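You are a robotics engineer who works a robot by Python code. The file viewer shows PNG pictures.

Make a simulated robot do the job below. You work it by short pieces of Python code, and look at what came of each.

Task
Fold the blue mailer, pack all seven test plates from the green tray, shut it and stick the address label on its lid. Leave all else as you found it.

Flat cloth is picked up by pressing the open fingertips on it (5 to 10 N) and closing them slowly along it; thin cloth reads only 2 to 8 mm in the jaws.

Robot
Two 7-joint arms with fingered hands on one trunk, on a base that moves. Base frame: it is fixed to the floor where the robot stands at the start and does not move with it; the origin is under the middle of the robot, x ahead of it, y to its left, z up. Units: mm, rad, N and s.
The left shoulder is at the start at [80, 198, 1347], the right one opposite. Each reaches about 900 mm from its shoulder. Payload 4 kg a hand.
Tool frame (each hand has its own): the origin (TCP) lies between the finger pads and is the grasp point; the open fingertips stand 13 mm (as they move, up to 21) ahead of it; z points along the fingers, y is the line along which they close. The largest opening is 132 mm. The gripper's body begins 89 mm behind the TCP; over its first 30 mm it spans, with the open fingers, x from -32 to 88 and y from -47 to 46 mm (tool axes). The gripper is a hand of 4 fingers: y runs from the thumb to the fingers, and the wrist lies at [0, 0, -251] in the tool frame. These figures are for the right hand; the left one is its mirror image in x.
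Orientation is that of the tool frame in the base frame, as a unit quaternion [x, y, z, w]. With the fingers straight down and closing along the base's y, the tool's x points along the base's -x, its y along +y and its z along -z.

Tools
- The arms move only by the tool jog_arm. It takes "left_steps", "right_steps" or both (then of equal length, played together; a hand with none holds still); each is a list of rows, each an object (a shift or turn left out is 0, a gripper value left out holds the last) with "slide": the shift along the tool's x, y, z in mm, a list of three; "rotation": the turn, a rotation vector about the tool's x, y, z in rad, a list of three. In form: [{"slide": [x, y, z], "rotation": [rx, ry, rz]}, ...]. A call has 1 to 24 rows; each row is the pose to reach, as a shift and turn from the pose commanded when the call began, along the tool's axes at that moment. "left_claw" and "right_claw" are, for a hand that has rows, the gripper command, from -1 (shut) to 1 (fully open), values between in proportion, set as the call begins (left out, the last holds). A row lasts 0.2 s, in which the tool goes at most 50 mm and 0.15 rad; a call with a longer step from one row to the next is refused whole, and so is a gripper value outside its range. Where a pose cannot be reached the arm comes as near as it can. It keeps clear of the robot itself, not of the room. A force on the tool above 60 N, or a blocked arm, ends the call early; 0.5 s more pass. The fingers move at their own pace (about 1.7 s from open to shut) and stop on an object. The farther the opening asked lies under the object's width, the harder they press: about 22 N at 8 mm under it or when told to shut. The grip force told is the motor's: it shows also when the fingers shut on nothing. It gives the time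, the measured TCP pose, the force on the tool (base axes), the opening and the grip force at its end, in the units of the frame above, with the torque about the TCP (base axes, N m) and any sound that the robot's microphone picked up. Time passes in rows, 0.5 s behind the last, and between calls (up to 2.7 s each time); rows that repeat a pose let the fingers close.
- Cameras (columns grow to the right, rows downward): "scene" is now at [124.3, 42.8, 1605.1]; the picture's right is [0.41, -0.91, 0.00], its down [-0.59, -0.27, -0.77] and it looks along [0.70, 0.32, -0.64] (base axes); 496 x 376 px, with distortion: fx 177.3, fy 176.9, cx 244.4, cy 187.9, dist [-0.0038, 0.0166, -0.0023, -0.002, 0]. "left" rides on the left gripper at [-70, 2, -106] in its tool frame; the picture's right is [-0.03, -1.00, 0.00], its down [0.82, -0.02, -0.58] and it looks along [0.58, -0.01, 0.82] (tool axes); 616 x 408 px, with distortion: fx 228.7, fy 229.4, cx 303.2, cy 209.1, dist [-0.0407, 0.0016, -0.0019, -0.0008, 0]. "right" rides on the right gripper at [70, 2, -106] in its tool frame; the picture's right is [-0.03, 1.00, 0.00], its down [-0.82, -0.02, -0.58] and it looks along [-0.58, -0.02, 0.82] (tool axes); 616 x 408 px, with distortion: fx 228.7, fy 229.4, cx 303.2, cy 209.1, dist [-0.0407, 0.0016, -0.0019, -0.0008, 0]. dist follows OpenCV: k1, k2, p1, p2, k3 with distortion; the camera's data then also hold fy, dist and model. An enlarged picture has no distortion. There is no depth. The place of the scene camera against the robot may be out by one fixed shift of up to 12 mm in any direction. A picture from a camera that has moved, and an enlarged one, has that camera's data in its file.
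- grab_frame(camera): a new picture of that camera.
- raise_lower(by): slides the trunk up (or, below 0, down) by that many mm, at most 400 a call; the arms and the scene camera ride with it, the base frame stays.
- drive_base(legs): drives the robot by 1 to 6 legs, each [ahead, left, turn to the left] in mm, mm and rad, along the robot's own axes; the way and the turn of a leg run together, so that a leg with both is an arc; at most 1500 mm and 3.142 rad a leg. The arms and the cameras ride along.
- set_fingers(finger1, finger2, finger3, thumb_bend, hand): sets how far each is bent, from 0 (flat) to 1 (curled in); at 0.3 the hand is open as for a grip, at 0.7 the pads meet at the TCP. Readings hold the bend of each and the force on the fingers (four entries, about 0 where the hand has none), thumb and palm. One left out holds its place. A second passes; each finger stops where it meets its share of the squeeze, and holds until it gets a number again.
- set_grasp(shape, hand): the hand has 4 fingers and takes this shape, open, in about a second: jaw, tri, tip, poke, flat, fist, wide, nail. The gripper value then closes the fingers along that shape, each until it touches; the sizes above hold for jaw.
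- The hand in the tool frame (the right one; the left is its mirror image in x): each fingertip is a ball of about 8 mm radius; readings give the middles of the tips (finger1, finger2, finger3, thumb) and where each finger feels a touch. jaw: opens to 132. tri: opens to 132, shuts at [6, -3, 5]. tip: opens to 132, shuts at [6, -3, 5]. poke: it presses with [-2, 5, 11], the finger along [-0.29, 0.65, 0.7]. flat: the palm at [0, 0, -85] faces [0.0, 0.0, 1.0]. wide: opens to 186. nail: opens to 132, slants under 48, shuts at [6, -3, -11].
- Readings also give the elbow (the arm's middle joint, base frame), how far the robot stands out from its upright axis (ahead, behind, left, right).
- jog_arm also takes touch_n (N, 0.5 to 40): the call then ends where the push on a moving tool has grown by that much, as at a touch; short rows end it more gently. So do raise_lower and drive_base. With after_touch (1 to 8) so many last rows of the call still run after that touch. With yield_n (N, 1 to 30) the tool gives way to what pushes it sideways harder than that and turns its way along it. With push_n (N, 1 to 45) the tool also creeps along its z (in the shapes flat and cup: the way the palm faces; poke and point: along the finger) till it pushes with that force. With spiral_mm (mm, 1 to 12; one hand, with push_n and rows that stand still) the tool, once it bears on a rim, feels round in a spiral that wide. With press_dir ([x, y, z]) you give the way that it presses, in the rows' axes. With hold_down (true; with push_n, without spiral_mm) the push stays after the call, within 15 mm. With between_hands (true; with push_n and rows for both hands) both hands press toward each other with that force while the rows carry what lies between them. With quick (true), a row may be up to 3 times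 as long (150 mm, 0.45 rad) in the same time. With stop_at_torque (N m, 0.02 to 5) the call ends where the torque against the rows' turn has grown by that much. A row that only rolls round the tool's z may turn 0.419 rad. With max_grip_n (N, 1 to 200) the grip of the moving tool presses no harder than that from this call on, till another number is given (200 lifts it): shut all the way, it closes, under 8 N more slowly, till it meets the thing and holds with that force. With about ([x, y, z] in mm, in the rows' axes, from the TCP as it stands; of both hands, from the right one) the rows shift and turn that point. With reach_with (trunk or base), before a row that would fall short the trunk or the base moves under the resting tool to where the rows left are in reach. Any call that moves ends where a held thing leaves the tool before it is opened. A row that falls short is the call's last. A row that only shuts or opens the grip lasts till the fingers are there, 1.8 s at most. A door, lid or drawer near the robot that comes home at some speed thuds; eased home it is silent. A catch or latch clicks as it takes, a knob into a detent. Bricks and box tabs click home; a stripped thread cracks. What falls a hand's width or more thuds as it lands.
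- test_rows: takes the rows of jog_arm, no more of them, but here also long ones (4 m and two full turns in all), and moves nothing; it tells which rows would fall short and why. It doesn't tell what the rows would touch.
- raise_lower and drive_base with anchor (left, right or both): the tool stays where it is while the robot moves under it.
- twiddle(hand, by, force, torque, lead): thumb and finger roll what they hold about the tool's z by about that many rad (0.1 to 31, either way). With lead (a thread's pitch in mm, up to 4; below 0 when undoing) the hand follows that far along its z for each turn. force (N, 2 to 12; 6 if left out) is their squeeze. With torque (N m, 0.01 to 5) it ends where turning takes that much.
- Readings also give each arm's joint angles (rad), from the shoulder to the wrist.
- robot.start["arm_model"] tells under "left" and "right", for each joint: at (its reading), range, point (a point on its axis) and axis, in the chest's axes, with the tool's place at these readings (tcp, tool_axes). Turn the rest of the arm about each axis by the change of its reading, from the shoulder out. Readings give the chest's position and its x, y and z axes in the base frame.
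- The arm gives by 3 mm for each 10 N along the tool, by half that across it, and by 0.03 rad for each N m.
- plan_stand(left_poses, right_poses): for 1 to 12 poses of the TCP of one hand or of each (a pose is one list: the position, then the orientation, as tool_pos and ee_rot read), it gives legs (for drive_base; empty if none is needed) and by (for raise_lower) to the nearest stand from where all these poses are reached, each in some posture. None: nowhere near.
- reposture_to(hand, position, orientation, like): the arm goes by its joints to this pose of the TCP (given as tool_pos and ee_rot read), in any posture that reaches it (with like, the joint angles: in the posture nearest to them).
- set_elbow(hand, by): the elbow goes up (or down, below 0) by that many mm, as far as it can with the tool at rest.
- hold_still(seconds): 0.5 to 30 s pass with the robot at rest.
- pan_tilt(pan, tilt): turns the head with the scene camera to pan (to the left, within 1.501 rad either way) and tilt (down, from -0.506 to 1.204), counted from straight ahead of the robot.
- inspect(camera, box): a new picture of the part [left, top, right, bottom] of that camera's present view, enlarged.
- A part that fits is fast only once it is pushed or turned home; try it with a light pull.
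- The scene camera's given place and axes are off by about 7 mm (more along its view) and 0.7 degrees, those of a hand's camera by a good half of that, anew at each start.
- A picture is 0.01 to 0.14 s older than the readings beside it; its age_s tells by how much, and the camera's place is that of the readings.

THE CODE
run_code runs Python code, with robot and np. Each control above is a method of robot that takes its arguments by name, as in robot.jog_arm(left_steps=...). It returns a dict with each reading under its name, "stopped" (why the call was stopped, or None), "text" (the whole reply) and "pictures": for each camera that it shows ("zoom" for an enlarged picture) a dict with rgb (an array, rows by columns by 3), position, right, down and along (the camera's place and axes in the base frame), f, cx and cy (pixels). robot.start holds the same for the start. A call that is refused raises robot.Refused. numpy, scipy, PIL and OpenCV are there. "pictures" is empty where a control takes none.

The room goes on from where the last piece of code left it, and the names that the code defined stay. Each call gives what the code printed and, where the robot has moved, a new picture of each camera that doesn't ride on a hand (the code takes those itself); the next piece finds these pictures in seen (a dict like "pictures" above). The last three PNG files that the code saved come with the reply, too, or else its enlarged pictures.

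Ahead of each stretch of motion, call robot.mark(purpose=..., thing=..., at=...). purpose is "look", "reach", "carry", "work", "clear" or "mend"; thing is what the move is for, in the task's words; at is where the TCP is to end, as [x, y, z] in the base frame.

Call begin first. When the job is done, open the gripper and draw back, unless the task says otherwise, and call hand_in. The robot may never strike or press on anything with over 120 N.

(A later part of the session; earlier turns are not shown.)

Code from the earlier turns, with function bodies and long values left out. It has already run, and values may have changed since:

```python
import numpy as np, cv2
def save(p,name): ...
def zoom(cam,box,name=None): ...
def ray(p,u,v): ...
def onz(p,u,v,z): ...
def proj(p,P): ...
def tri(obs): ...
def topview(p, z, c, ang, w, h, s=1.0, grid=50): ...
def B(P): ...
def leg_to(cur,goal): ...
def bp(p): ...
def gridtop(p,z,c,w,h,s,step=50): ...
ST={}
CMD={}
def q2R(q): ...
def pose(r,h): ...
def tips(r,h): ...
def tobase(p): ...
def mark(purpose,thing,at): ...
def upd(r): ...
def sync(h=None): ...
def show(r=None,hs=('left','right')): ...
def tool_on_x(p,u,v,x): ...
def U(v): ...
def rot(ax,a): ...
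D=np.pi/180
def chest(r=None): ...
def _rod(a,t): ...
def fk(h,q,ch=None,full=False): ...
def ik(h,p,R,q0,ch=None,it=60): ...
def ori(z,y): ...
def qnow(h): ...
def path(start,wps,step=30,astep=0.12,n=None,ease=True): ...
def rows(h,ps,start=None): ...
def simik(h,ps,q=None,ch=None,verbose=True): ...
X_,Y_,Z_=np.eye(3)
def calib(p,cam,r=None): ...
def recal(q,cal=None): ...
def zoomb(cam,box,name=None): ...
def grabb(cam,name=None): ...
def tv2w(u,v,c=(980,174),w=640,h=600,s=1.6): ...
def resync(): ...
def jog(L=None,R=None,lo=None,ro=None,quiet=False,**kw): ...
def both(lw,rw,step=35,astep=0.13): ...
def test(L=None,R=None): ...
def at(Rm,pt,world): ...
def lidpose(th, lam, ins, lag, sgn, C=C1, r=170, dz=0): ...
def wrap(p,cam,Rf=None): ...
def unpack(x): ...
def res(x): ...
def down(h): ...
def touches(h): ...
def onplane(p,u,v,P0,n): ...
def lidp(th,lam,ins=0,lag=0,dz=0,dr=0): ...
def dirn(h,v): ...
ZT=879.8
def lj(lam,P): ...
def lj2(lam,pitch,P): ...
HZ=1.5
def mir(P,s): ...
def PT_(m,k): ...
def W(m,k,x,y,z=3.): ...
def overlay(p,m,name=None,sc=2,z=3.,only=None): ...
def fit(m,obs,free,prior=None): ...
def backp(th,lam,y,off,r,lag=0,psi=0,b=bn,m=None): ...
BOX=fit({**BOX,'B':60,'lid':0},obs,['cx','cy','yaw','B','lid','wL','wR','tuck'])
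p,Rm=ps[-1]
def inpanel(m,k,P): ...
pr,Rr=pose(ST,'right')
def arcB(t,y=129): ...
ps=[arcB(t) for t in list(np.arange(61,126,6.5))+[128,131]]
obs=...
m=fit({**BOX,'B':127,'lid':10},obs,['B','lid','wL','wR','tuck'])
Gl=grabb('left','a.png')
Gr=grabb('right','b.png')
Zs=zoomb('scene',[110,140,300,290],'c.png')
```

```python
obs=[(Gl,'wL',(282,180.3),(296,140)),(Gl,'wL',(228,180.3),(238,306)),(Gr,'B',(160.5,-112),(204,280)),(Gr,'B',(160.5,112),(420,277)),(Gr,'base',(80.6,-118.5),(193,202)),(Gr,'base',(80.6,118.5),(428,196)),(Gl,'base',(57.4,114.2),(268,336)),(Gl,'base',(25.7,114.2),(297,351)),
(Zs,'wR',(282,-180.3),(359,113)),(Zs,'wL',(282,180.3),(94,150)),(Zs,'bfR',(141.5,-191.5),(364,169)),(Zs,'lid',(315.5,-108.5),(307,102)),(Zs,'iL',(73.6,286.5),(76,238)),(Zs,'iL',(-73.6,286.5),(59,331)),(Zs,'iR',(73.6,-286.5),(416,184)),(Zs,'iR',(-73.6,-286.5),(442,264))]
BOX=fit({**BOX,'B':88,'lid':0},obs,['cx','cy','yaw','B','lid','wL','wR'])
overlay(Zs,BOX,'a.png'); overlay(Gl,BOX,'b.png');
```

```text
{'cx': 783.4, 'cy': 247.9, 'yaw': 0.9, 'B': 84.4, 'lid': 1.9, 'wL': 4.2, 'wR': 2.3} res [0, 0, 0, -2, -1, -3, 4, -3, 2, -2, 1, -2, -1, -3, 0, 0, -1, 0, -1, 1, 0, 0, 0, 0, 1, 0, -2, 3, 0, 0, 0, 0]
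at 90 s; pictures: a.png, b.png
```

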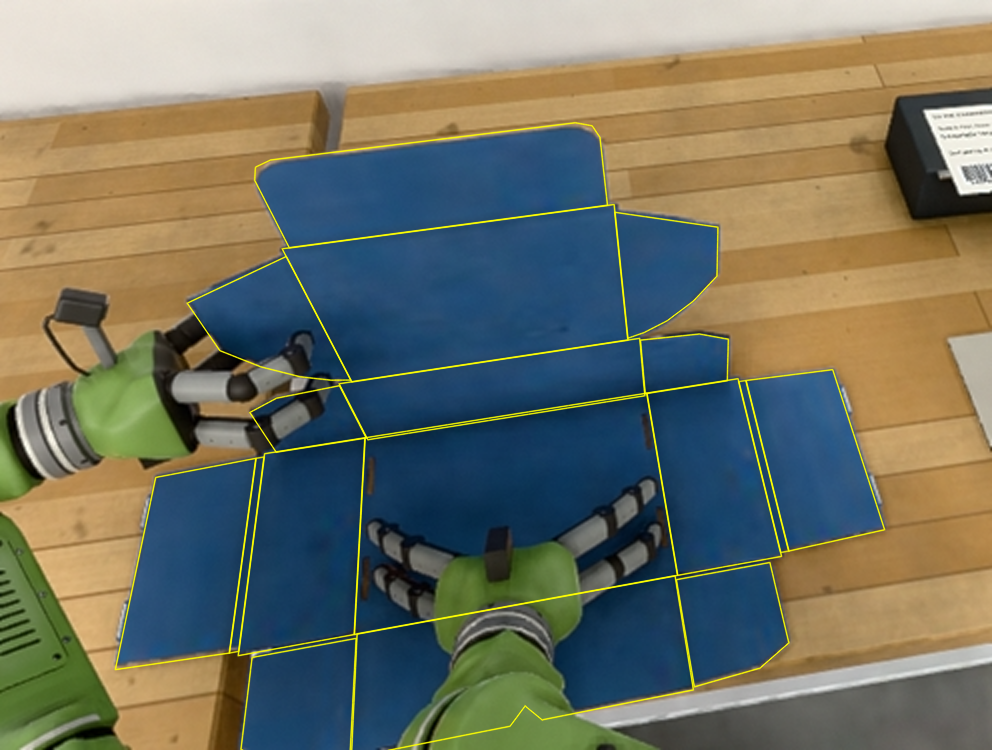

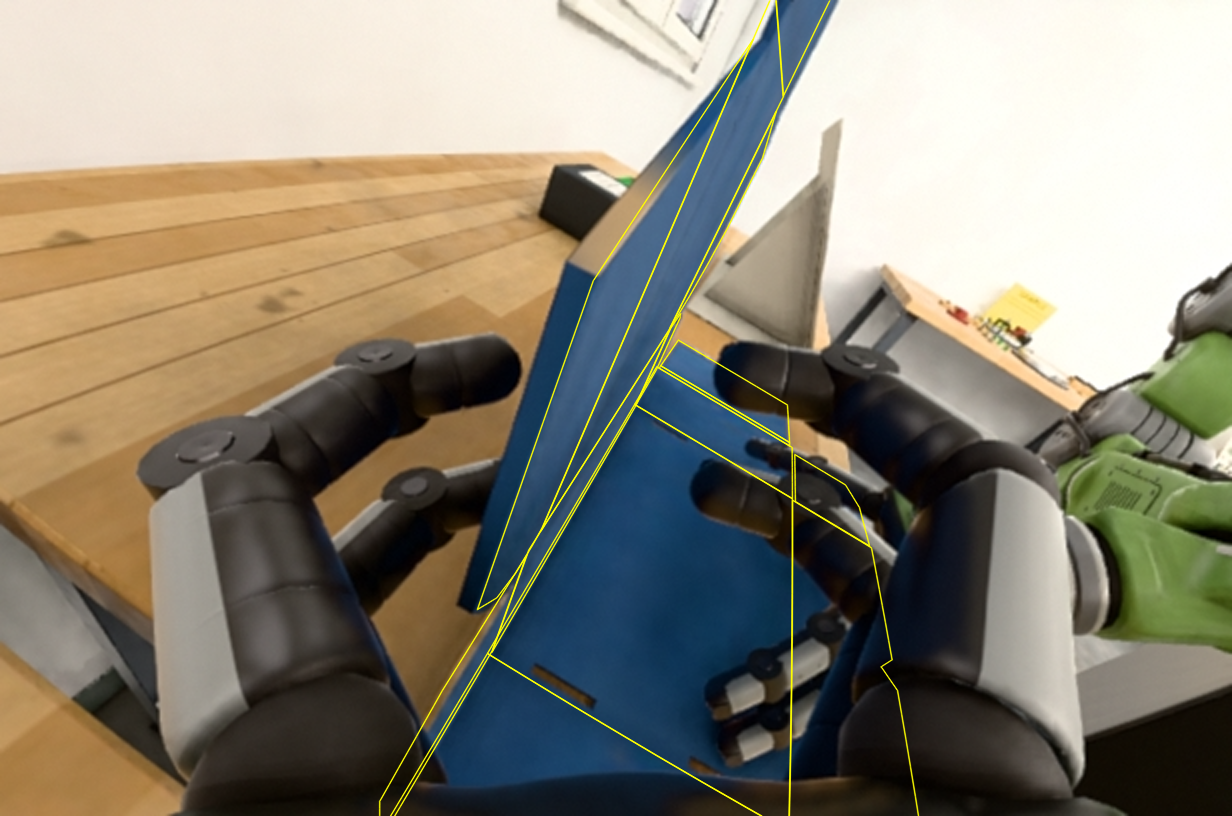

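```python
SS=recal(wrap(robot.start['pictures']['scene'],'scene')); Sn=grabb('scene')
for n,a,b in [('TL',(271,170),(317.5,176)),('TR',(360.5,170),(436,162)),('BL',(270,230),(313,249)),('BR',(354,229.5),(413,233))]:
    print(n,*[np.round(v) for v in tri([(SS,*a),(Sn,*b)])])
print(onplane(Gl,419,61,[0,-145,0],Y_).round(),onplane(Gl,408,171,[0,-145,0],Y_).round())
Zc=zoomb('scene',[275,145,445,260],'a.png')
bnear=np.array([0,-30,-11.])
def frontp(th,r,lam=30,y=75,off=9.5,m=None):
    m=m or BOX; Rb,tb=PT_(m,'base')
    Rh=Rb@rot(Y_,-lam*D)@ori(-Z_,X_)
    P=tb+Rb@(np.array([-79.5,y,HZ])+rot(Y_,th*D)@np.array([-r,0,-off]))
    return at(Rh,bnear,P)
cp,cR=chest(); dv=np.array([-100,75,0.]); ch=(cp+dv,cR)
L1=[(CMD['left'][0]-70*CMD['left'][1][:,2],CMD['left'][1]),(np.array([820,470,1030.]),rot(Z_,-35*D)@rot(X_,-40*D)@ori(-Z_,Y_))]
R1=[(CMD['right'][0]+[0,0,15],CMD['right'][1]),(np.array([790,160,960.]),rot(Y_,-25*D)@ori(-Z_,Y_))]
Lp,Rp=both(L1,R1); test(Lp,Rp)
QL=simik('left',Lp); QR=simik('right',Rp)
L2=path((L1[-1][0]+dv,L1[-1][1]),[frontp(0,100,off=-30),frontp(0,95,off=13),frontp(0,81,off=13)]+[frontp(t,62) for t in range(25,135,10)])
Q=simik('left',L2,q=QL[-1],ch=ch); print(Q.min(0).round(2),Q.max(0).round(2))
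Rv=ori(-Z_,Y_)
Q=simik('right',path((R1[-1][0]+dv,R1[-1][1]),[(np.array([801,193,896.]),Rv)]),q=QR[-1],ch=ch)
```

```text
TL [ 838. -149. 1139.] [2. 2.]
TR [ 827. -570. 1143.] [0. 0.]
BL [ 683. -150.  885.] [1. 1.]
BR [ 678. -569.  891.] [2. 2.]
[ 835. -145. 1138.] [ 707. -145.  931.]
left hand would fall short: row 8, 9, 10, 11, 12, 13 (row 8: joint 4, 6 at its end (1 is at the shoulder); short by 4.0 mm and 0.052 rad; no clear posture reaches the last pose from here; it does with the base 0.0 mm ahead and 300.0 to the left; it does with the tool turned by [0.314, -0.349, 0.244] rad about the base axes; with reach_with the robot looks for a place from which the rows are in reach)
left fingertips at the last pose, as now bent (base frame): [[571.0, 797.0, 1016.0], [535.0, 804.0, 1017.0], [528.0, 759.0, 1055.0], [563.0, 752.0, 1056.0]]
right fingertips at the last pose, as now bent (base frame): [[587.0, 559.0, 959.0], [618.0, 571.0, 974.0], [703.0, 386.0, 974.0], [673.0, 372.0, 961.0]]
left 13 worst 26.3 mm 0.249 rad @12 q_end [ 0.47  0.04  1.65  0.03  1.72 -2.86  1.99]
right 13 worst 0.1 mm 0.001 rad @12 q_end [-0.65 -0.58  1.16  1.52  2.13  2.16  1.37]
left 21 worst 24.6 mm 0.205 rad @0 q_end [-0.38 -0.23  0.57  1.84  0.51 -2.08  1.04]
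[-0.62 -0.66  0.42  0.03  0.28 -2.86  1.04] [ 0.45  0.02  1.66  2.14  1.7  -1.83  1.95]
right 6 worst 0.0 mm 0.000 rad @4 q_end [-0.31  0.11  0.96  0.73  2.32  2.27  1.05]
at 90 s; pictures: scene, a.png
```

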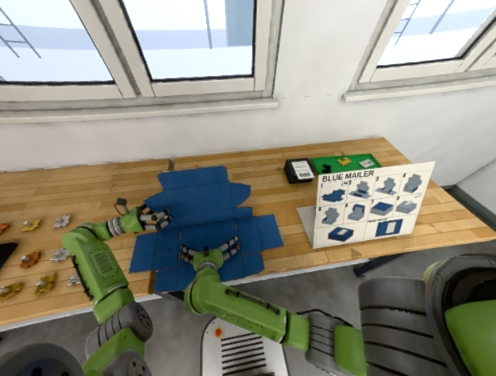

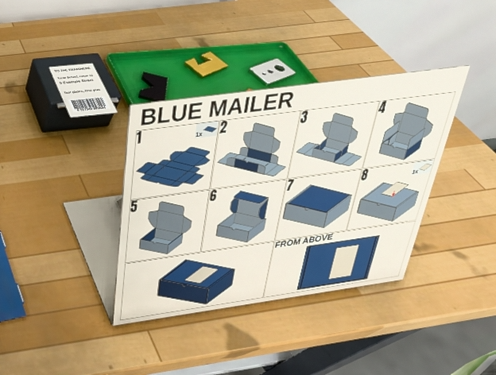

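```python
L1=[(CMD['left'][0]-65*CMD['left'][1][:,2],CMD['left'][1]),(np.array([790,420,1000.]),rot(Y_,-35*D)@rot(X_,-20*D)@ori(-Z_,X_+0.3*Y_))]
R1=[(CMD['right'][0]+[0,0,15],CMD['right'][1]),(np.array([785,150,950.]),rot(Y_,-22*D)@ori(-Z_,Y_))]
Lp,Rp=both(L1,R1); test(Lp,Rp); QL=simik('left',Lp)
for p,Rm in Lp: print(p.round(),inpanel(BOX,'lid',p+Rm@[18,30,-11]),inpanel(BOX,'lid',p+Rm@[-18,30,-11]),inpanel(BOX,'lid',p+Rm@[18,62,-55]))
```

```text
every row is in reach
left fingertips at the last pose, as now bent (base frame): [[563.0, 718.0, 1028.0], [547.0, 746.0, 1013.0], [508.0, 711.0, 985.0], [523.0, 681.0, 1000.0]]
right fingertips at the last pose, as now bent (base frame): [[587.0, 547.0, 950.0], [618.0, 561.0, 963.0], [704.0, 375.0, 963.0], [673.0, 361.0, 952.0]]
left 13 worst 0.0 mm 0.000 rad @11 q_end [ 0.57 -0.35  0.54  2.13  1.61 -2.45  0.92]
[ 862.  374. 1030.] [202.5 144.5  -4.4] [236.6 146.2 -15.8] [195.  196.4 -18.9]
[ 850.  407. 1033.] [204.5 176.7   6.5] [238.6 178.5  -4.9] [197.  228.6  -8. ]
[ 842.  420. 1032.] [205.  191.7  13.5] [239.4 191.1   3. ] [201.6 244.1  -0.9]
[ 837.  420. 1029.] [204.7 194.7  18. ] [239.2 190.    9. ] [208.1 247.1   4.1]
[ 831.  420. 1025.] [204.8 197.2  22.7] [238.9 188.5  15.1] [215.  248.9   9.4]
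[ 826.  420. 1022.] [205.1 199.2  27.6] [238.3 186.6  21.3] [222.  249.5  15.3]
[ 820.  420. 1019.] [205.7 200.7  32.6] [237.3 184.3  27.7] [228.9 248.7  21.6]
[ 815.  420. 1015.] [206.4 201.8  37.9] [236.  181.7  34.1] [235.6 246.7  28.4]
[ 809.  420. 1012.] [207.2 202.2  43.4] [234.4 178.8  40.7] [241.8 243.4  35.6]
[ 804.  420. 1008.] [207.9 202.2  49. ] [232.3 175.7  47.2] [247.5 239.   43.2]
[ 798.  420. 1005.] [208.6 201.6  54.9] [229.7 172.5  53.9] [252.5 233.5  51.1]
[ 793.  420. 1002.] [209.2 200.5  60.9] [226.7 169.1  60.5] [256.7 227.   59.4]
[ 790.  420. 1000.] [209.4 199.8  64. ] [225.  167.3  63.8] [258.4 223.4  63.6]
at 90 s; pictures: scene
```

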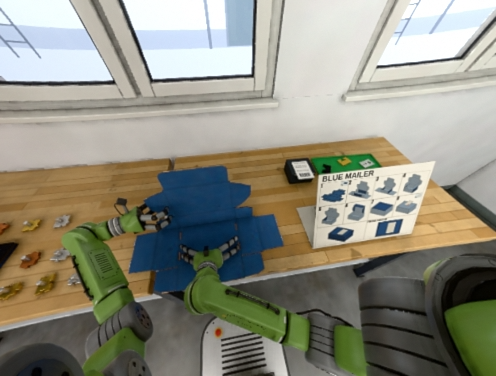

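```python
L1[0]=(CMD['left'][0]+[-3,72,0],CMD['left'][1]); L1[1]=(L1[1][0]+[0,10,0],L1[1][1])
Lp,Rp=both(L1,R1); test(Lp,Rp)
mark("clear","back wall of the blue mailer",L1[-1][0])
jog(Lp,Rp,quiet=True)
upd(robot.set_grasp(shape='jaw',hand='right'))
mark("reach","front wall of the blue mailer",L1[-1][0]+dv)
r=upd(robot.drive_base(legs=[[-100,75,0]])); sync(); show(); print(chest())
Zs=zoomb('scene',[140,120,330,270],'a.png'); Gr=grabb('right','b.png'); Gl=grabb('left','c.png')
```

```text
every row is in reach
left fingertips at the last pose, as now bent (base frame): [[558.0, 727.0, 1028.0], [542.0, 755.0, 1013.0], [504.0, 720.0, 985.0], [519.0, 690.0, 1000.0]]
right fingertips at the last pose, as now bent (base frame): [[587.0, 547.0, 950.0], [618.0, 561.0, 963.0], [704.0, 375.0, 963.0], [673.0, 361.0, 952.0]]
t 96.3 stopped: None
left p [690.8 506.  997.9] z [ 0.54 -0.35 -0.77] y [0.84 0.27 0.47] F [-0.   0.7 -0.4] open 42.9 grip 0.0 ff [0.1, 0.0, 0.0, 0.0, 0.1, 0.0]
right p [683.  224.6 944.3] z [ 0.38 -0.   -0.93] y [ 0.  1. -0.] F [ 0.6  0.7 -0.8] open 132.2 grip 0.0 ff [0.0, 0.1, 0.1, 0.0, 0.0, 0.1]
(array([ 254.69192562,  251.24544378, 1324.9       ]), array([[ 9.99926884e-01,  1.25062315e-02, -2.24078674e-04],
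       [-1.25062315e-02,  9.99926884e-01,  1.42470655e-03],
       [ 2.00000000e-04, -1.40000000e-03,  1.00000000e+00]]))
at 96 s; pictures: scene, a.png, b.png, c.png
```

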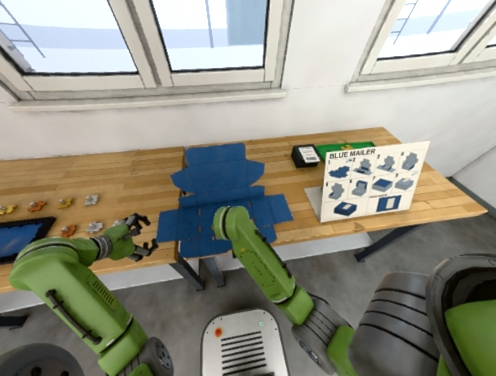

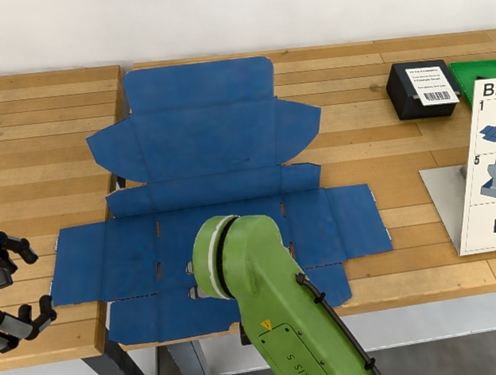

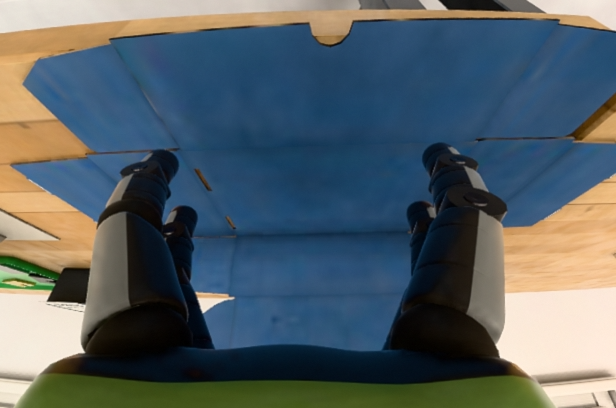

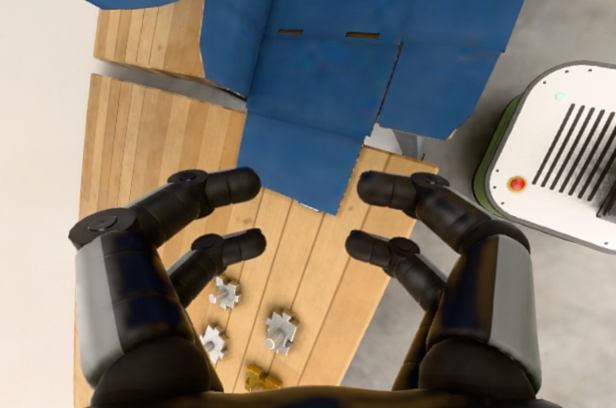

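```python
obs=[(Gr,'F',(-159.8,-117.5),(110,39)),(Gr,'F',(-159.8,117.5),(558,19)),(Gr,'F',(-159.8,-11),(309,22)),(Gr,'F',(-159.8,11),(353,20)),(Gr,'base',(-80.6,-118.3),(179,149)),(Gr,'base',(-80.6,118.3),(477,140)),(Gr,'base',(-57.4,-114.2),(197,170)),(Gr,'base',(-25.7,-114.2),(210,190)),(Gr,'iR',(-73.6,-286.5),(11,164)),(Gr,'B',(160.5,-112),(234,298)),
(Gl,'base',(-57.4,114.2),(378,36)),(Gl,'base',(-25.7,114.2),(346,35)),(Gl,'base',(25.7,114.2),(303,33)),(Gl,'base',(57.4,114.2),(279,32)),(Gl,'iL',(-73.6,286.5),(336,215)),(Gl,'ffL',(-141.5,191.5),(446,140)),(Gl,'F',(-159.8,117.5),(505,52)),
(Zs,'wR',(282,-180.3),(321,109)),(Zs,'wL',(282,180.3),(86,138)),(Zs,'bfR',(141.5,-191.5),(320,166)),(Zs,'bfL',(141.5,191.5),(105,198)),(Zs,'iL',(73.6,286.5),(60,229)),(Zs,'iR',(73.6,-286.5),(367,183)),(Zs,'iR',(-73.6,-286.5),(393,250)),(Zs,'lid',(315.5,-108.5),(276,97))]
BOX=fit(BOX,obs,['cx','cy','yaw','B','lid','F'])
for uv in [(437,166),(381,300)]: print(onz(Gl,*uv,ZT).round(1))
print(onz(Gl,365,147,ZT).round(1),onz(Gl,100,75,ZT).round(1),onz(Gl,100,57,ZT).round(1))
```

```text
{'cx': 785.7, 'cy': 245.7, 'yaw': 1.2, 'B': 85.3, 'lid': 2.1, 'F': 0.6} res [-2, 0, 1, -2, -1, 0, -1, 0, 0, 0, -1, -2, -1, -2, 0, 0, 0, 0, -1, -3, -2, 1, -1, 1, -2, 1, -2, 1, -1, 1, -5, 0, -2, -1, 0, -1, 0, 2, 0, -1, 0, -1, 0, 0, -1, -1, 0, -2, 0, -1]
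[635.4 454.8 879.8]
[632.6 592.4 879.8]
[701.9 455.9 879.8] [1273.6  452.3  879.8] [1283.4  417.9  879.8]
at 96 s; pictures: none, as the robot has not moved
```

```python
Rb,tb=PT_(BOX,'base')
def bx(x,y,z,m=None):
    R,t=PT_(m or BOX,'base'); return t+R@np.array([x,y,z],float)
Rv=Rb@ori(-Z_,Y_)
rw=[(bx(5,-55,50),Rb@rot(Y_,-5*D)@ori(-Z_,Y_)),(bx(18,-55,3+13+6),Rv)]
lw=[frontp(0,112,off=-45,y=110),frontp(0,100,off=5),frontp(0,96,off=14),frontp(0,86,off=14)]
Lp=path(CMD['left'],lw[:2],step=35)+[lw[2],lw[3]]; Rp=path(CMD['right'],rw,n=len(Lp)-2)
test(Lp,Rp)
mark("reach","front wall of the blue mailer",lw[-1][0])
jog(Lp,Rp,ro=60,lo=44)
p,Rm=CMD['right']
jog(R=[(p-[0,0,3],Rm)]+[(p-[0,0,6],Rm)]*4,push_n=25,press_dir=down('right'),hold_down=True)
print(tips(ST,'left').round(1),tips(ST,'right').round(1))
Gl=grabb('left'); overlay(Gl,BOX,'a.png',sc=1.5);
```

```text
Traceback (most recent call last):
  File "code60", line 9, in <module>
    test(Lp,Rp)
    ~~~~^^^^^^^
  File "code20", line 40, in test
    print(robot.test_rows(**a)['text'])
          ~~~~~~~~~~~~~~~^^^^^
Refused: give rows for one hand, or as many for the one as for the other
at 96 s; pictures: none, as the robot has not moved
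```

```python
def test(L=None,R=None):
    a={}; n=max(len(L or []),len(R or []))
    for h,ps in (('left',L),('right',R)):
        if ps:
            ps=list(ps)+[ps[-1]]*(n-len(ps))
            idx=np.unique(np.linspace(0,n-1,min(24,n)).round().astype(int)); a[h+'_steps']=rows(h,[ps[i] for i in idx])
    t=robot.test_rows(**a)['text']; t='\n'.join(l for l in t.split('\n') if 'fingertips at the last' not in l); print(t); return t.startswith('every row')
if test(Lp,Rp):
    mark("reach","front wall of the blue mailer",lw[-1][0])
    jog(Lp,Rp,ro=60,lo=44)
    p,Rm=CMD['right']
    jog(R=[(p-[0,0,3],Rm)]+[(p-[0,0,6],Rm)]*4,push_n=25,press_dir=down('right'),hold_down=True)
    print(tips(ST,'left').round(1),tips(ST,'right').round(1))
    Gl=grabb('left'); overlay(Gl,BOX,'a.png',sc=1.5);
```

```text
every row is in reach
t 99.5 stopped: None
left p [651.3 316.7 872. ] z [ 0.5   0.01 -0.87] y [0.87 0.02 0.5 ] F [-0.4 -0.8 -0.2] open 42.9 grip 0.1 ff [0.0, 0.0, 0.0, 0.1, 0.0, 0.1]
right p [806.6 190.8 905.6] z [-0. -0. -1.] y [-0.02  1.   -0.  ] F [-0.9 -0.1  0.4] open 59.9 grip 0.1 ff [0.0, 0.0, 0.1, 0.0, 0.1, 0.0]
  | left joints allow a turn about the tool's z of: [4.189, -1.745] | right joints allow a turn about the tool's z of: [2.269, -4.189]
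t 100.8 stopped: None
right p [806.1 192.1 896.1] z [ 0.  0. -1.] y [-0.02  1.    0.  ] F [-3.8 -1.4 24.6] open 60.7 grip 0.0 ff [8.6, 4.6, 6.3, 0.0, 5.0, 0.0]
  | left_mean force: [-0.26, 0.09, 0.47] | right_mean force: [-2.92, -2.69, 22.9] | right_still pressing with: 25 | right_touch: [[19.9, 38.1, 13.9], [-16.6, 37.2, 13.7], [-17.0, -39.0, 14.1], [20.7, -41.6, 12.9]] | right joints allow a turn about the tool's z of: [2.094, -4.189]
[[670.2 299.5 896.8]
 [669.1 335.9 897.3]
 [618.1 334.7 867.7]
 [617.7 298.5 867.3]] [[787.5 229.7 891.3]
 [822.8 229.7 891.1]
 [824.2 153.3 891. ]
 [788.5 154.1 891.2]]
at 101 s; pictures: scene, a.png
```

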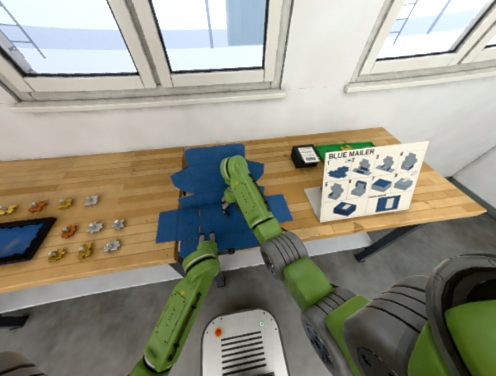

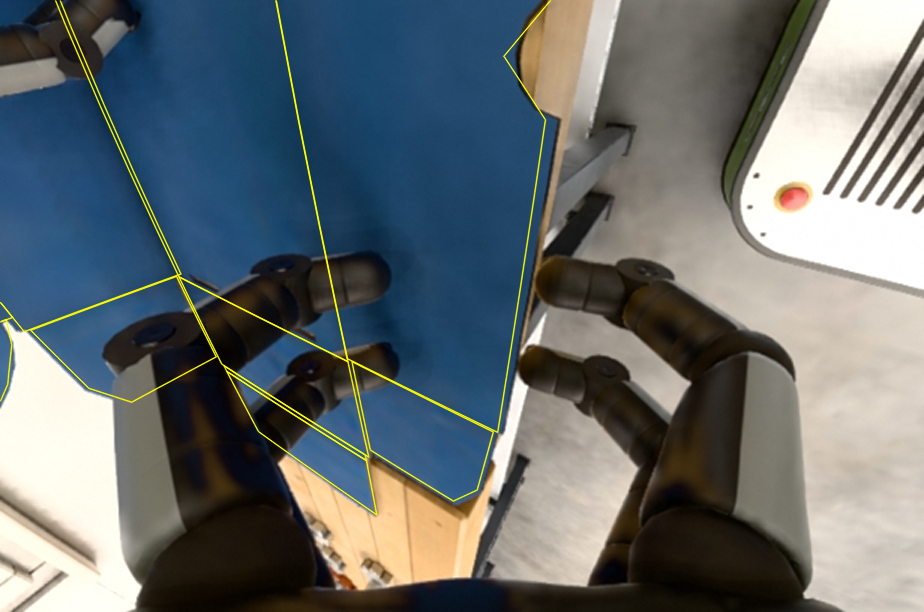

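```python
ps=[frontp(0,83.5,off=13),frontp(4,82.5),frontp(9,81),frontp(15,74),frontp(22,66),frontp(30,63)]+[frontp(t,62) for t in np.arange(40,121,10)]+[frontp(126,62),frontp(129,62)]
if test(ps):
    mark("work","front wall of the blue mailer",ps[-1][0])
    jog(L=ps); print(touches('left'))
    Gl=grabb('left'); overlay(Gl,{**BOX,'F':131},'a.png',sc=2); grabb('right','b.png')
```

```text
every row is in reach
t 104.7 stopped: None
left p [765.7 318.8 943.5] z [ 0.5   0.01 -0.87] y [0.87 0.02 0.5 ] F [-4.1  1.6  2. ] open 41.9 grip 0.4 ff [0.1, 0.1, 3.0, 0.0, 1.1, 0.0]
  | left_touch: [-, -, [15.0, -25.7, -3.0], [-22.9, -25.1, -3.6]] | right_still pressing with: 25 | right_touch: [[21.3, 38.9, 14.0], -, [-16.4, -39.3, 13.8], -] | left joints allow a turn about the tool's z of: [4.014, -1.92]
[None, None, ([741.7, 333.3, 933.3], [15.0, -25.7, -3.0]), ([742.6, 295.4, 934.1], [-22.9, -25.1, -3.6])]
at 105 s; pictures: scene, a.png, b.png
```

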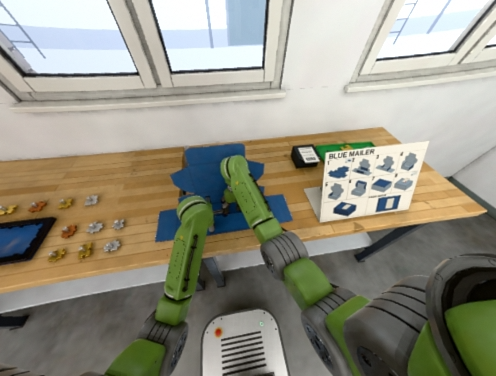

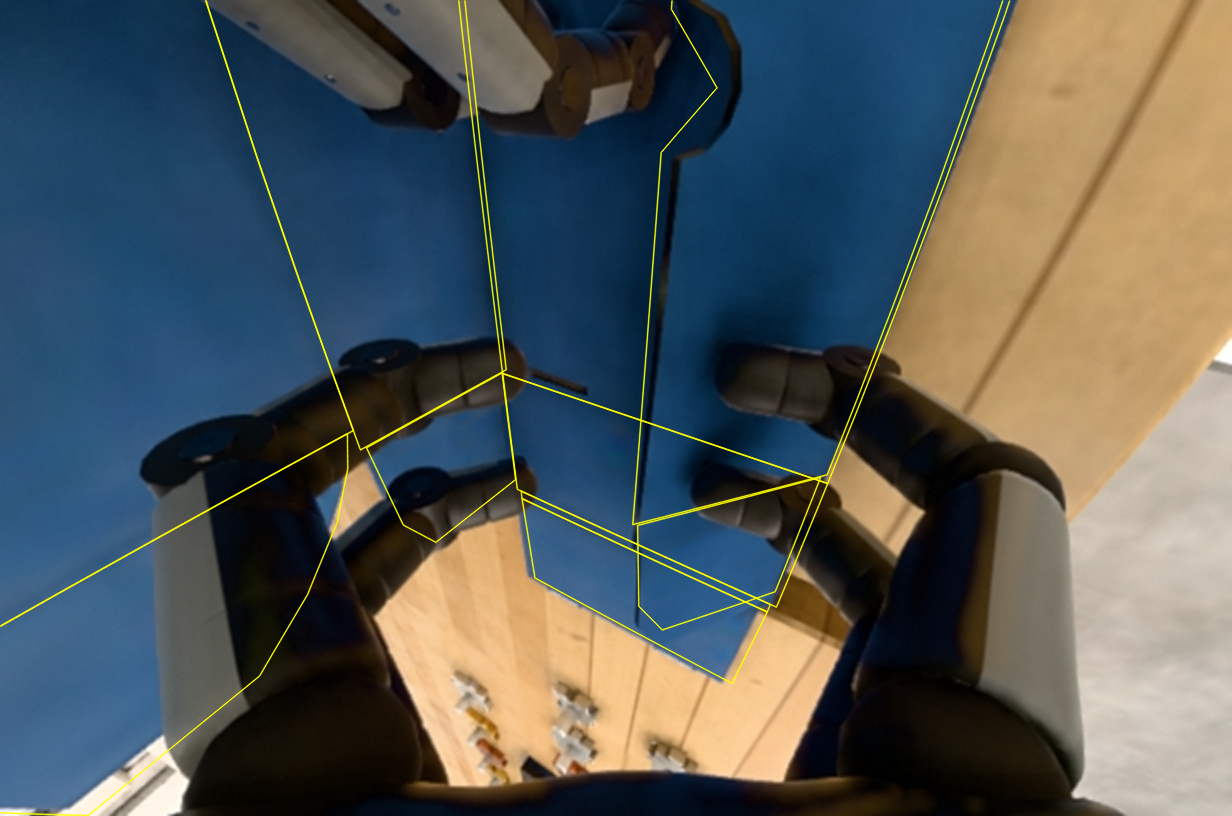

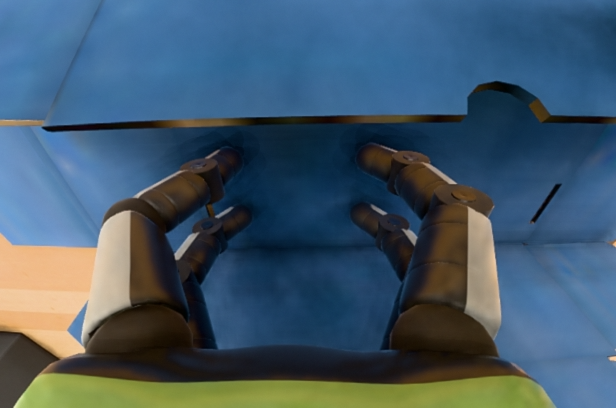

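```python
Gr=grabb('right')
obs=[(Gr,'F',(-159.8,-117.5),(46,131)),(Gr,'F',(-159.8,-11),(463,121)),(Gr,'F',(-159.8,11),(545,122)),(Gr,'base',(25.7,114.2),(558,185)),(Gr,'base',(57.4,114.2),(533,221)),(Gr,'bfR',(141.5,-191.5),(68,330)),
(Gl,'F',(-159.8,11),(336,80)),(Gl,'base',(25.7,114.2),(293,194)),(Gl,'iL',(-73.6,286.5),(361,340)),(Gl,'iL',(73.6,286.5),(264,288)),(Gl,'ffL',(-154.3,167),(318,300))]
BOX=fit({**BOX,'F':130},obs,['cx','cy','yaw','F'])
```

```text
{'cx': 789.2, 'cy': 246.8, 'yaw': 0.7, 'F': 123.1} res [2, -1, -2, -5, -2, -6, -1, 0, -2, 2, 6, 1, -1, 2, -2, 1, -1, -1, 0, -1, 1, 12]
at 105 s; pictures: none, as the robot has not moved
```

```python
jog(L=[frontp(130,62,y=72),frontp(134,62,y=72),frontp(135,62,y=72)],quiet=True); t=touches('left'); print(t)
Gr2=grabb('right','a.png')
ps=[frontp(t,63,y=72) for t in (128,116,104,94,86,80)]
jog(L=ps); print(touches('left'))
Gl=grabb('left'); Gr=grabb('right'); overlay(Gl,{**BOX,'F':90},'b.png',sc=2); overlay(Gr,{**BOX,'F':90},'c.png',sc=2);
```

```text
[None, None, ([751.1, 336.1, 928.7], [17.7, -26.8, -3.5]), ([752.7, 299.9, 929.1], [-18.5, -25.4, -3.2])]
t 107.4 stopped: None
left p [719.2 318.2 947. ] z [ 0.5   0.   -0.87] y [0.87 0.01 0.5 ] F [ 0.3  0.3 -0.7] open 43.0 grip 0.0 ff [0.0, 0.1, 0.0, 0.1, 0.0, 0.0]
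  | right_still pressing with: 25 | right_touch: [[21.4, 39.4, 14.3], [-14.6, 39.0, 14.4], [-16.2, -39.1, 14.4], -] | left joints allow a turn about the tool's z of: [4.189, -1.92]
None
at 107 s; pictures: scene, a.png, b.png, c.png
```

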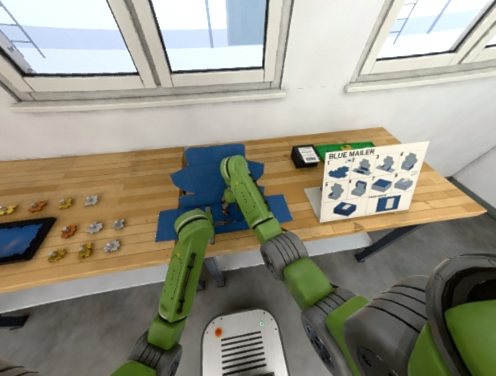

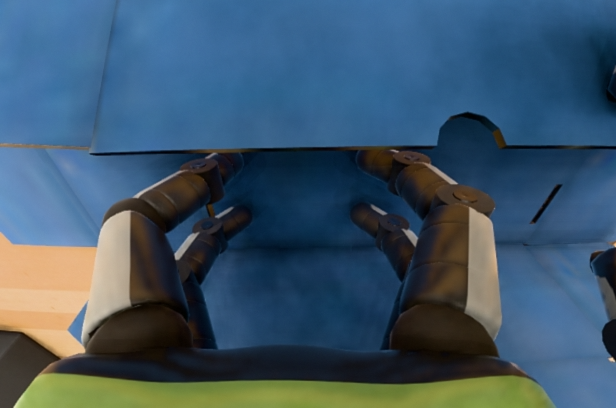

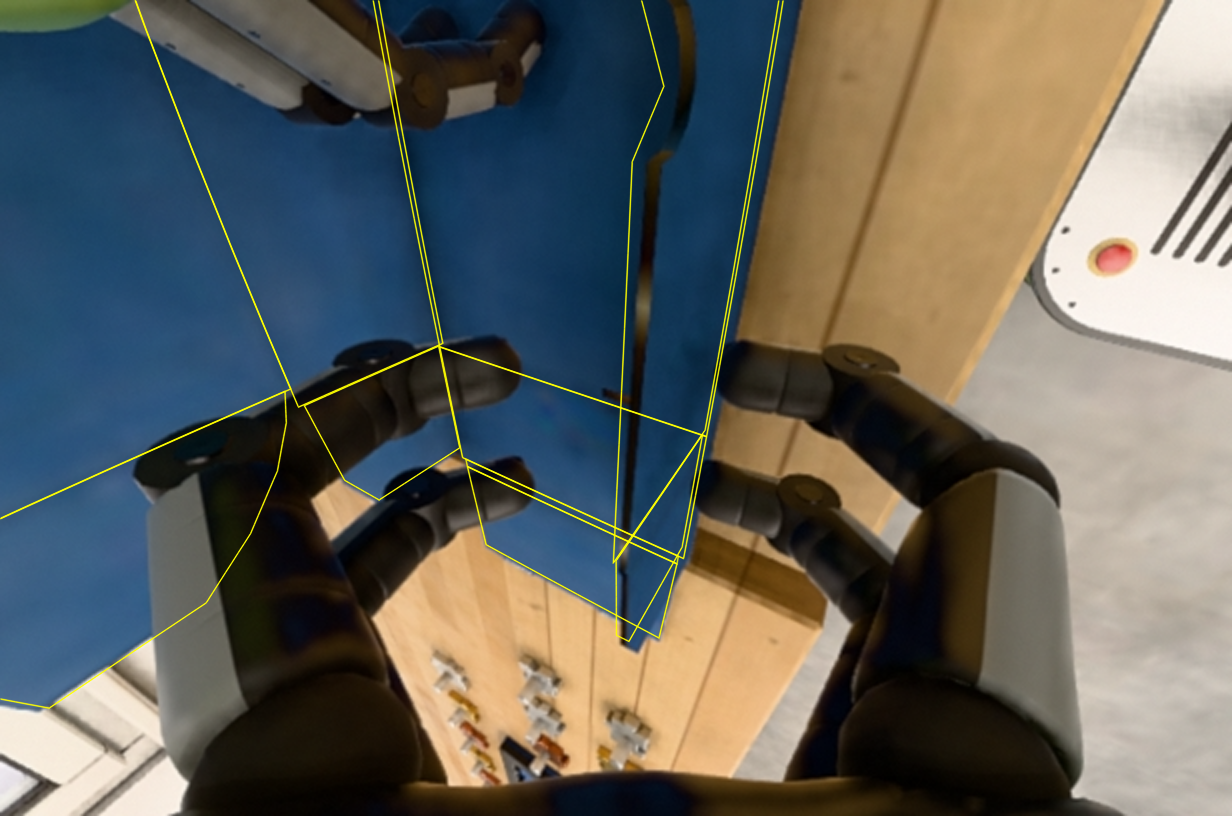

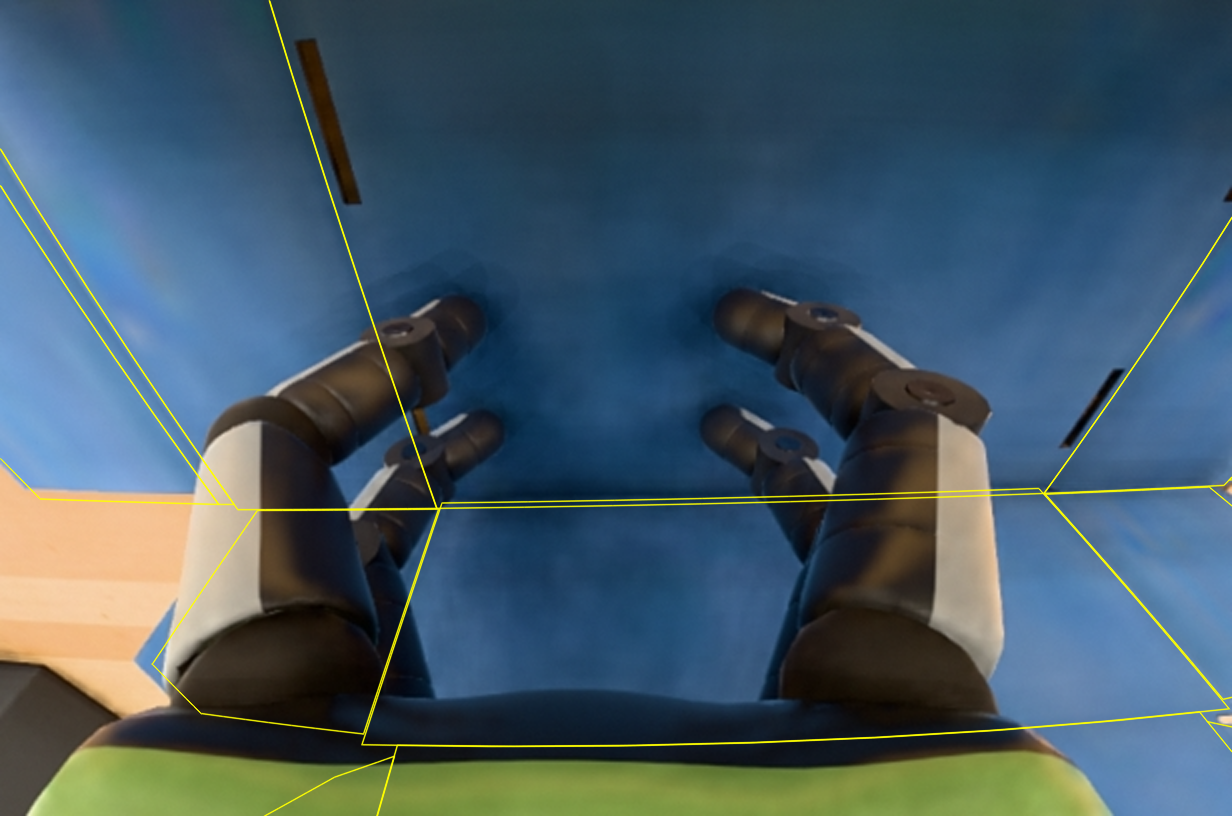

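```python
BOX.update(F=88,cx=788.3)
Rb,tb=PT_(BOX,'base')
def flapp(sg,y,z,tipz,lam=20,x=1.,m=None):
    # leading fingertips at box y,z; sg=+1 left hand (tool y=+X), -1 right hand (tool y=-X)
    Rb,tb=PT_(m or BOX,'base')
    Rh=Rb@rot(X_,-sg*lam*D)@ori(-Z_,sg*X_)
    return at(Rh,[-sg*18,0,tipz],bx(x,sg*y,z,m))
g=flapp(1,222,95,-12,x=-8); print(g[1]@[-18,0,0])
p,Rm=CMD['left']
Lp=path(CMD['left'],[(p+[2,0,42],Rm),g],step=28)
Lq=[flapp(1,215,78,-12),flapp(1,195,71,-12),flapp(1,175,70,-12),flapp(1,167,69,-12)]
test(Lp+Lq+[flapp(1,166,35,5),flapp(1,78,35,5)])
mark("reach","left corner flaps of the blue mailer",Lq[-1][0])
jog(L=Lp,lo=132,quiet=True)
upd(robot.set_grasp(shape='wide',hand='left'))
jog(L=Lq); print(touches('left')); print(np.array([inpanel(BOX,'base',t) for t in tips(ST,'left')]))
Gl=grabb('left'); overlay(Gl,BOX,'a.png',sc=2);
```

```text
[  0.19832485 -16.91330444   6.15636258]
every row is in reach
t 112.6 stopped: None
left p [787.6 427.7 929.6] z [ 0.   -0.34 -0.94] y [ 1.    0.01 -0.  ] F [-0.4 -0.5  0.7] open 185.7 grip 0.0 ff [0.0, 0.0, 0.1, 0.1, 0.1, 0.0]
  | right_still pressing with: 25 | right_touch: [[20.7, 38.9, 14.1], [-14.3, 39.0, 13.7], [-16.7, -39.6, 13.4], [21.0, -42.1, 14.6]] | left joints allow a turn about the tool's z of: [4.189, -2.443]
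None
[[ 103.4  168.1   67.6]
 [ 102.8  202.3   55.4]
 [-100.8  202.    55.7]
 [ -99.2  168.6   69.8]]
at 113 s; pictures: scene, a.png
```

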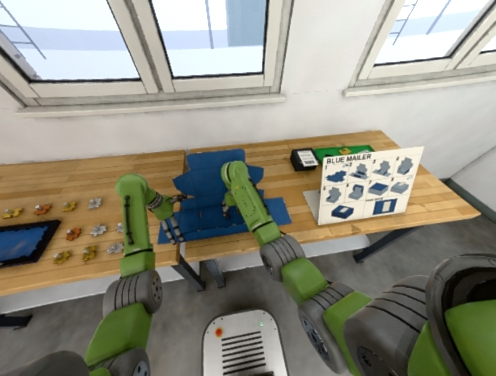

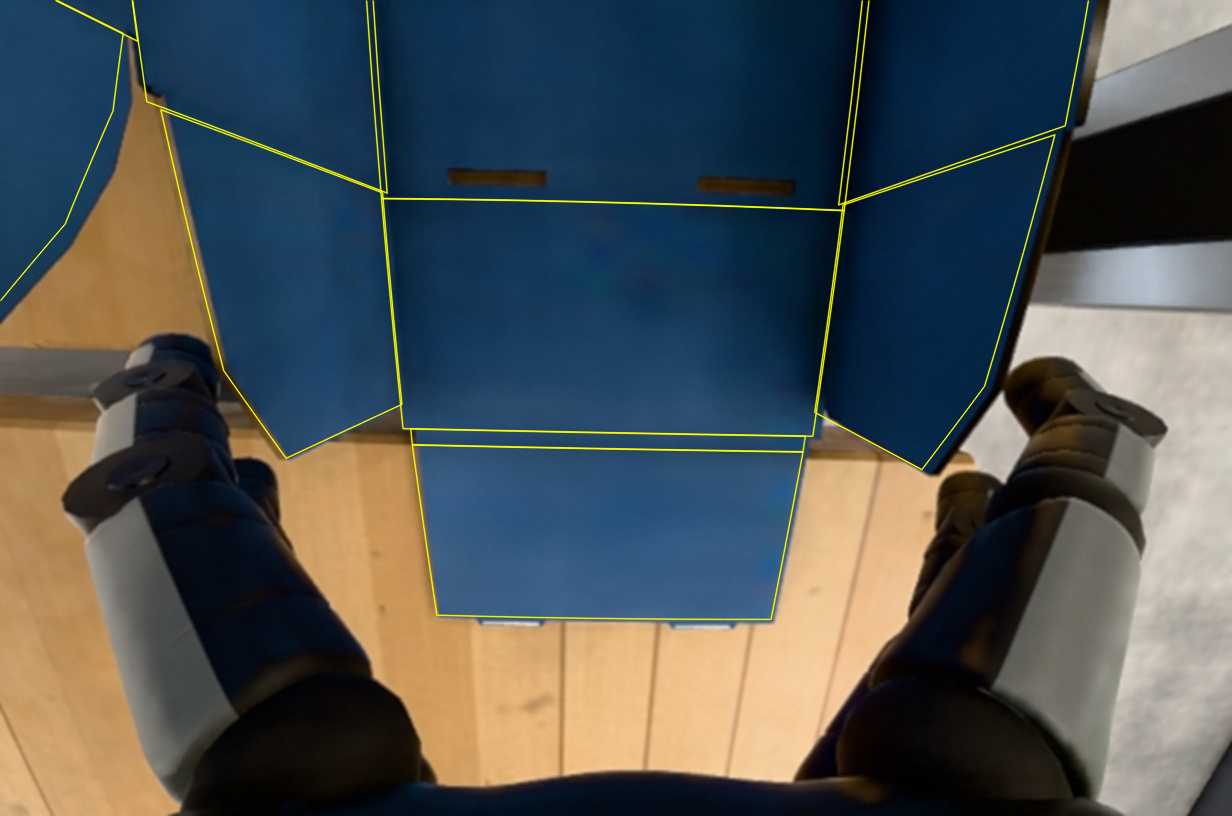

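```python
a=CMD['left']; b=flapp(1,165,36,5,x=0)
ps=path(a,[b],n=9,ease=False)
mark("work","left corner flaps of the blue mailer",flapp(1,78,36,5)[0])
jog(L=ps,lo=44*66/93); print(touches('left')); print(np.array([inpanel(BOX,'base',t) for t in tips(ST,'left')]))
Gl=grabb('left'); overlay(Gl,{**BOX,'ffL':54,'bfL':54},'a.png',sc=2);
```

```text
t 114.9 stopped: None
left p [785.  433.5 914.7] z [-0.01 -0.34 -0.94] y [ 1.   -0.   -0.01] F [-8.6  5.8  5.8] open 46.1 grip 18.8 ff [0.0, 0.0, 0.0, 0.0, 11.7, 0.0]
  | left_touch: [-, -, -, [-18.6, -35.4, 7.0]] | right_still pressing with: 25 | right_touch: [[20.9, 39.5, 13.2], -, [-16.2, -40.3, 15.1], -] | left joints allow a turn about the tool's z of: [4.189, -2.443]
[None, None, None, ([749.6, 413.7, 914.8], [-18.6, -35.4, 7.0])]
[[ 23.9 168.1  37.8]
 [  4.9 204.5  31.5]
 [ -6.7 205.1  32.4]
 [-40.5 168.2  36.4]]
at 115 s; pictures: scene, a.png
```

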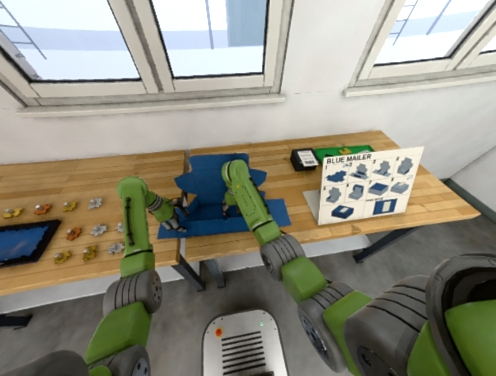

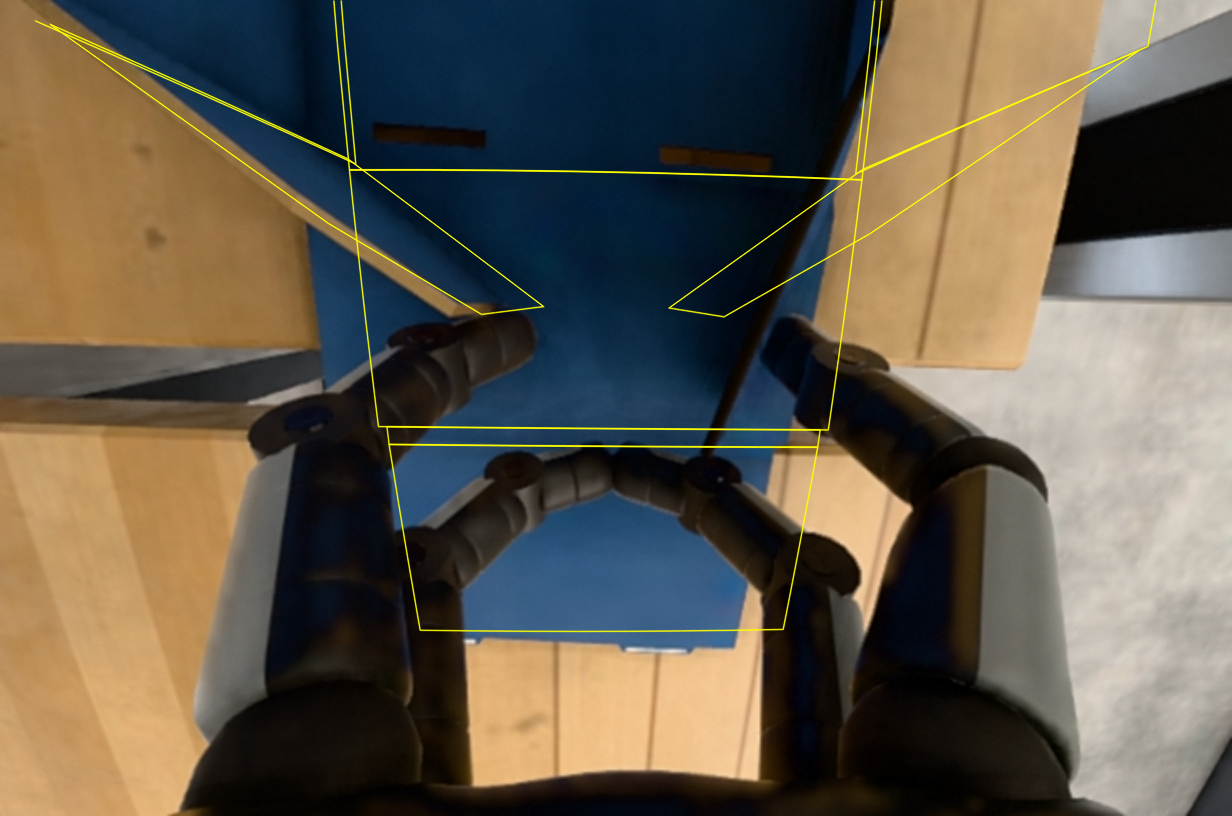

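```python
mark("mend","left corner flaps of the blue mailer",CMD['left'][0])
p,Rm=pose(ST,'left'); CMD['left']=(b[0],b[1])
jog(L=[(b[0]+[-4,3,0],b[1]),(b[0]+[-8,8,0],b[1])]+[(b[0]+[-10,12,0],b[1])]*4,lo=150*66/93); print(touches('left')); print(np.array([inpanel(BOX,'base',t) for t in tips(ST,'left')]))
Gl=grabb('left','a.png'); Gr=grabb('right','b.png'); Zs=zoomb('scene',[140,130,310,260],'c.png')
```

```text
t 117.2 stopped: None
left p [777.4 443.1 912.3] z [ 0.   -0.34 -0.94] y [1.   0.01 0.  ] F [-0.9  0.9  0.4] open 150.7 grip 0.0 ff [0.1, 0.1, 0.0, 0.1, 0.0, 0.1]
  | left_mean force: [-0.21, -0.16, 0.1] | right_mean force: [4.96, -0.18, 25.07] | right_still pressing with: 25 | right_touch: [[22.5, 39.9, 13.7], -, [-14.9, -40.4, 13.9], -] | left joints allow a turn about the tool's z of: [4.189, -2.443]
None
[[ 73.  179.5  38.8]
 [ 74.  212.3  26.8]
 [-91.8 214.1  26.6]
 [-92.2 178.7  38.9]]
at 117 s; pictures: scene, a.png, b.png, c.png
```

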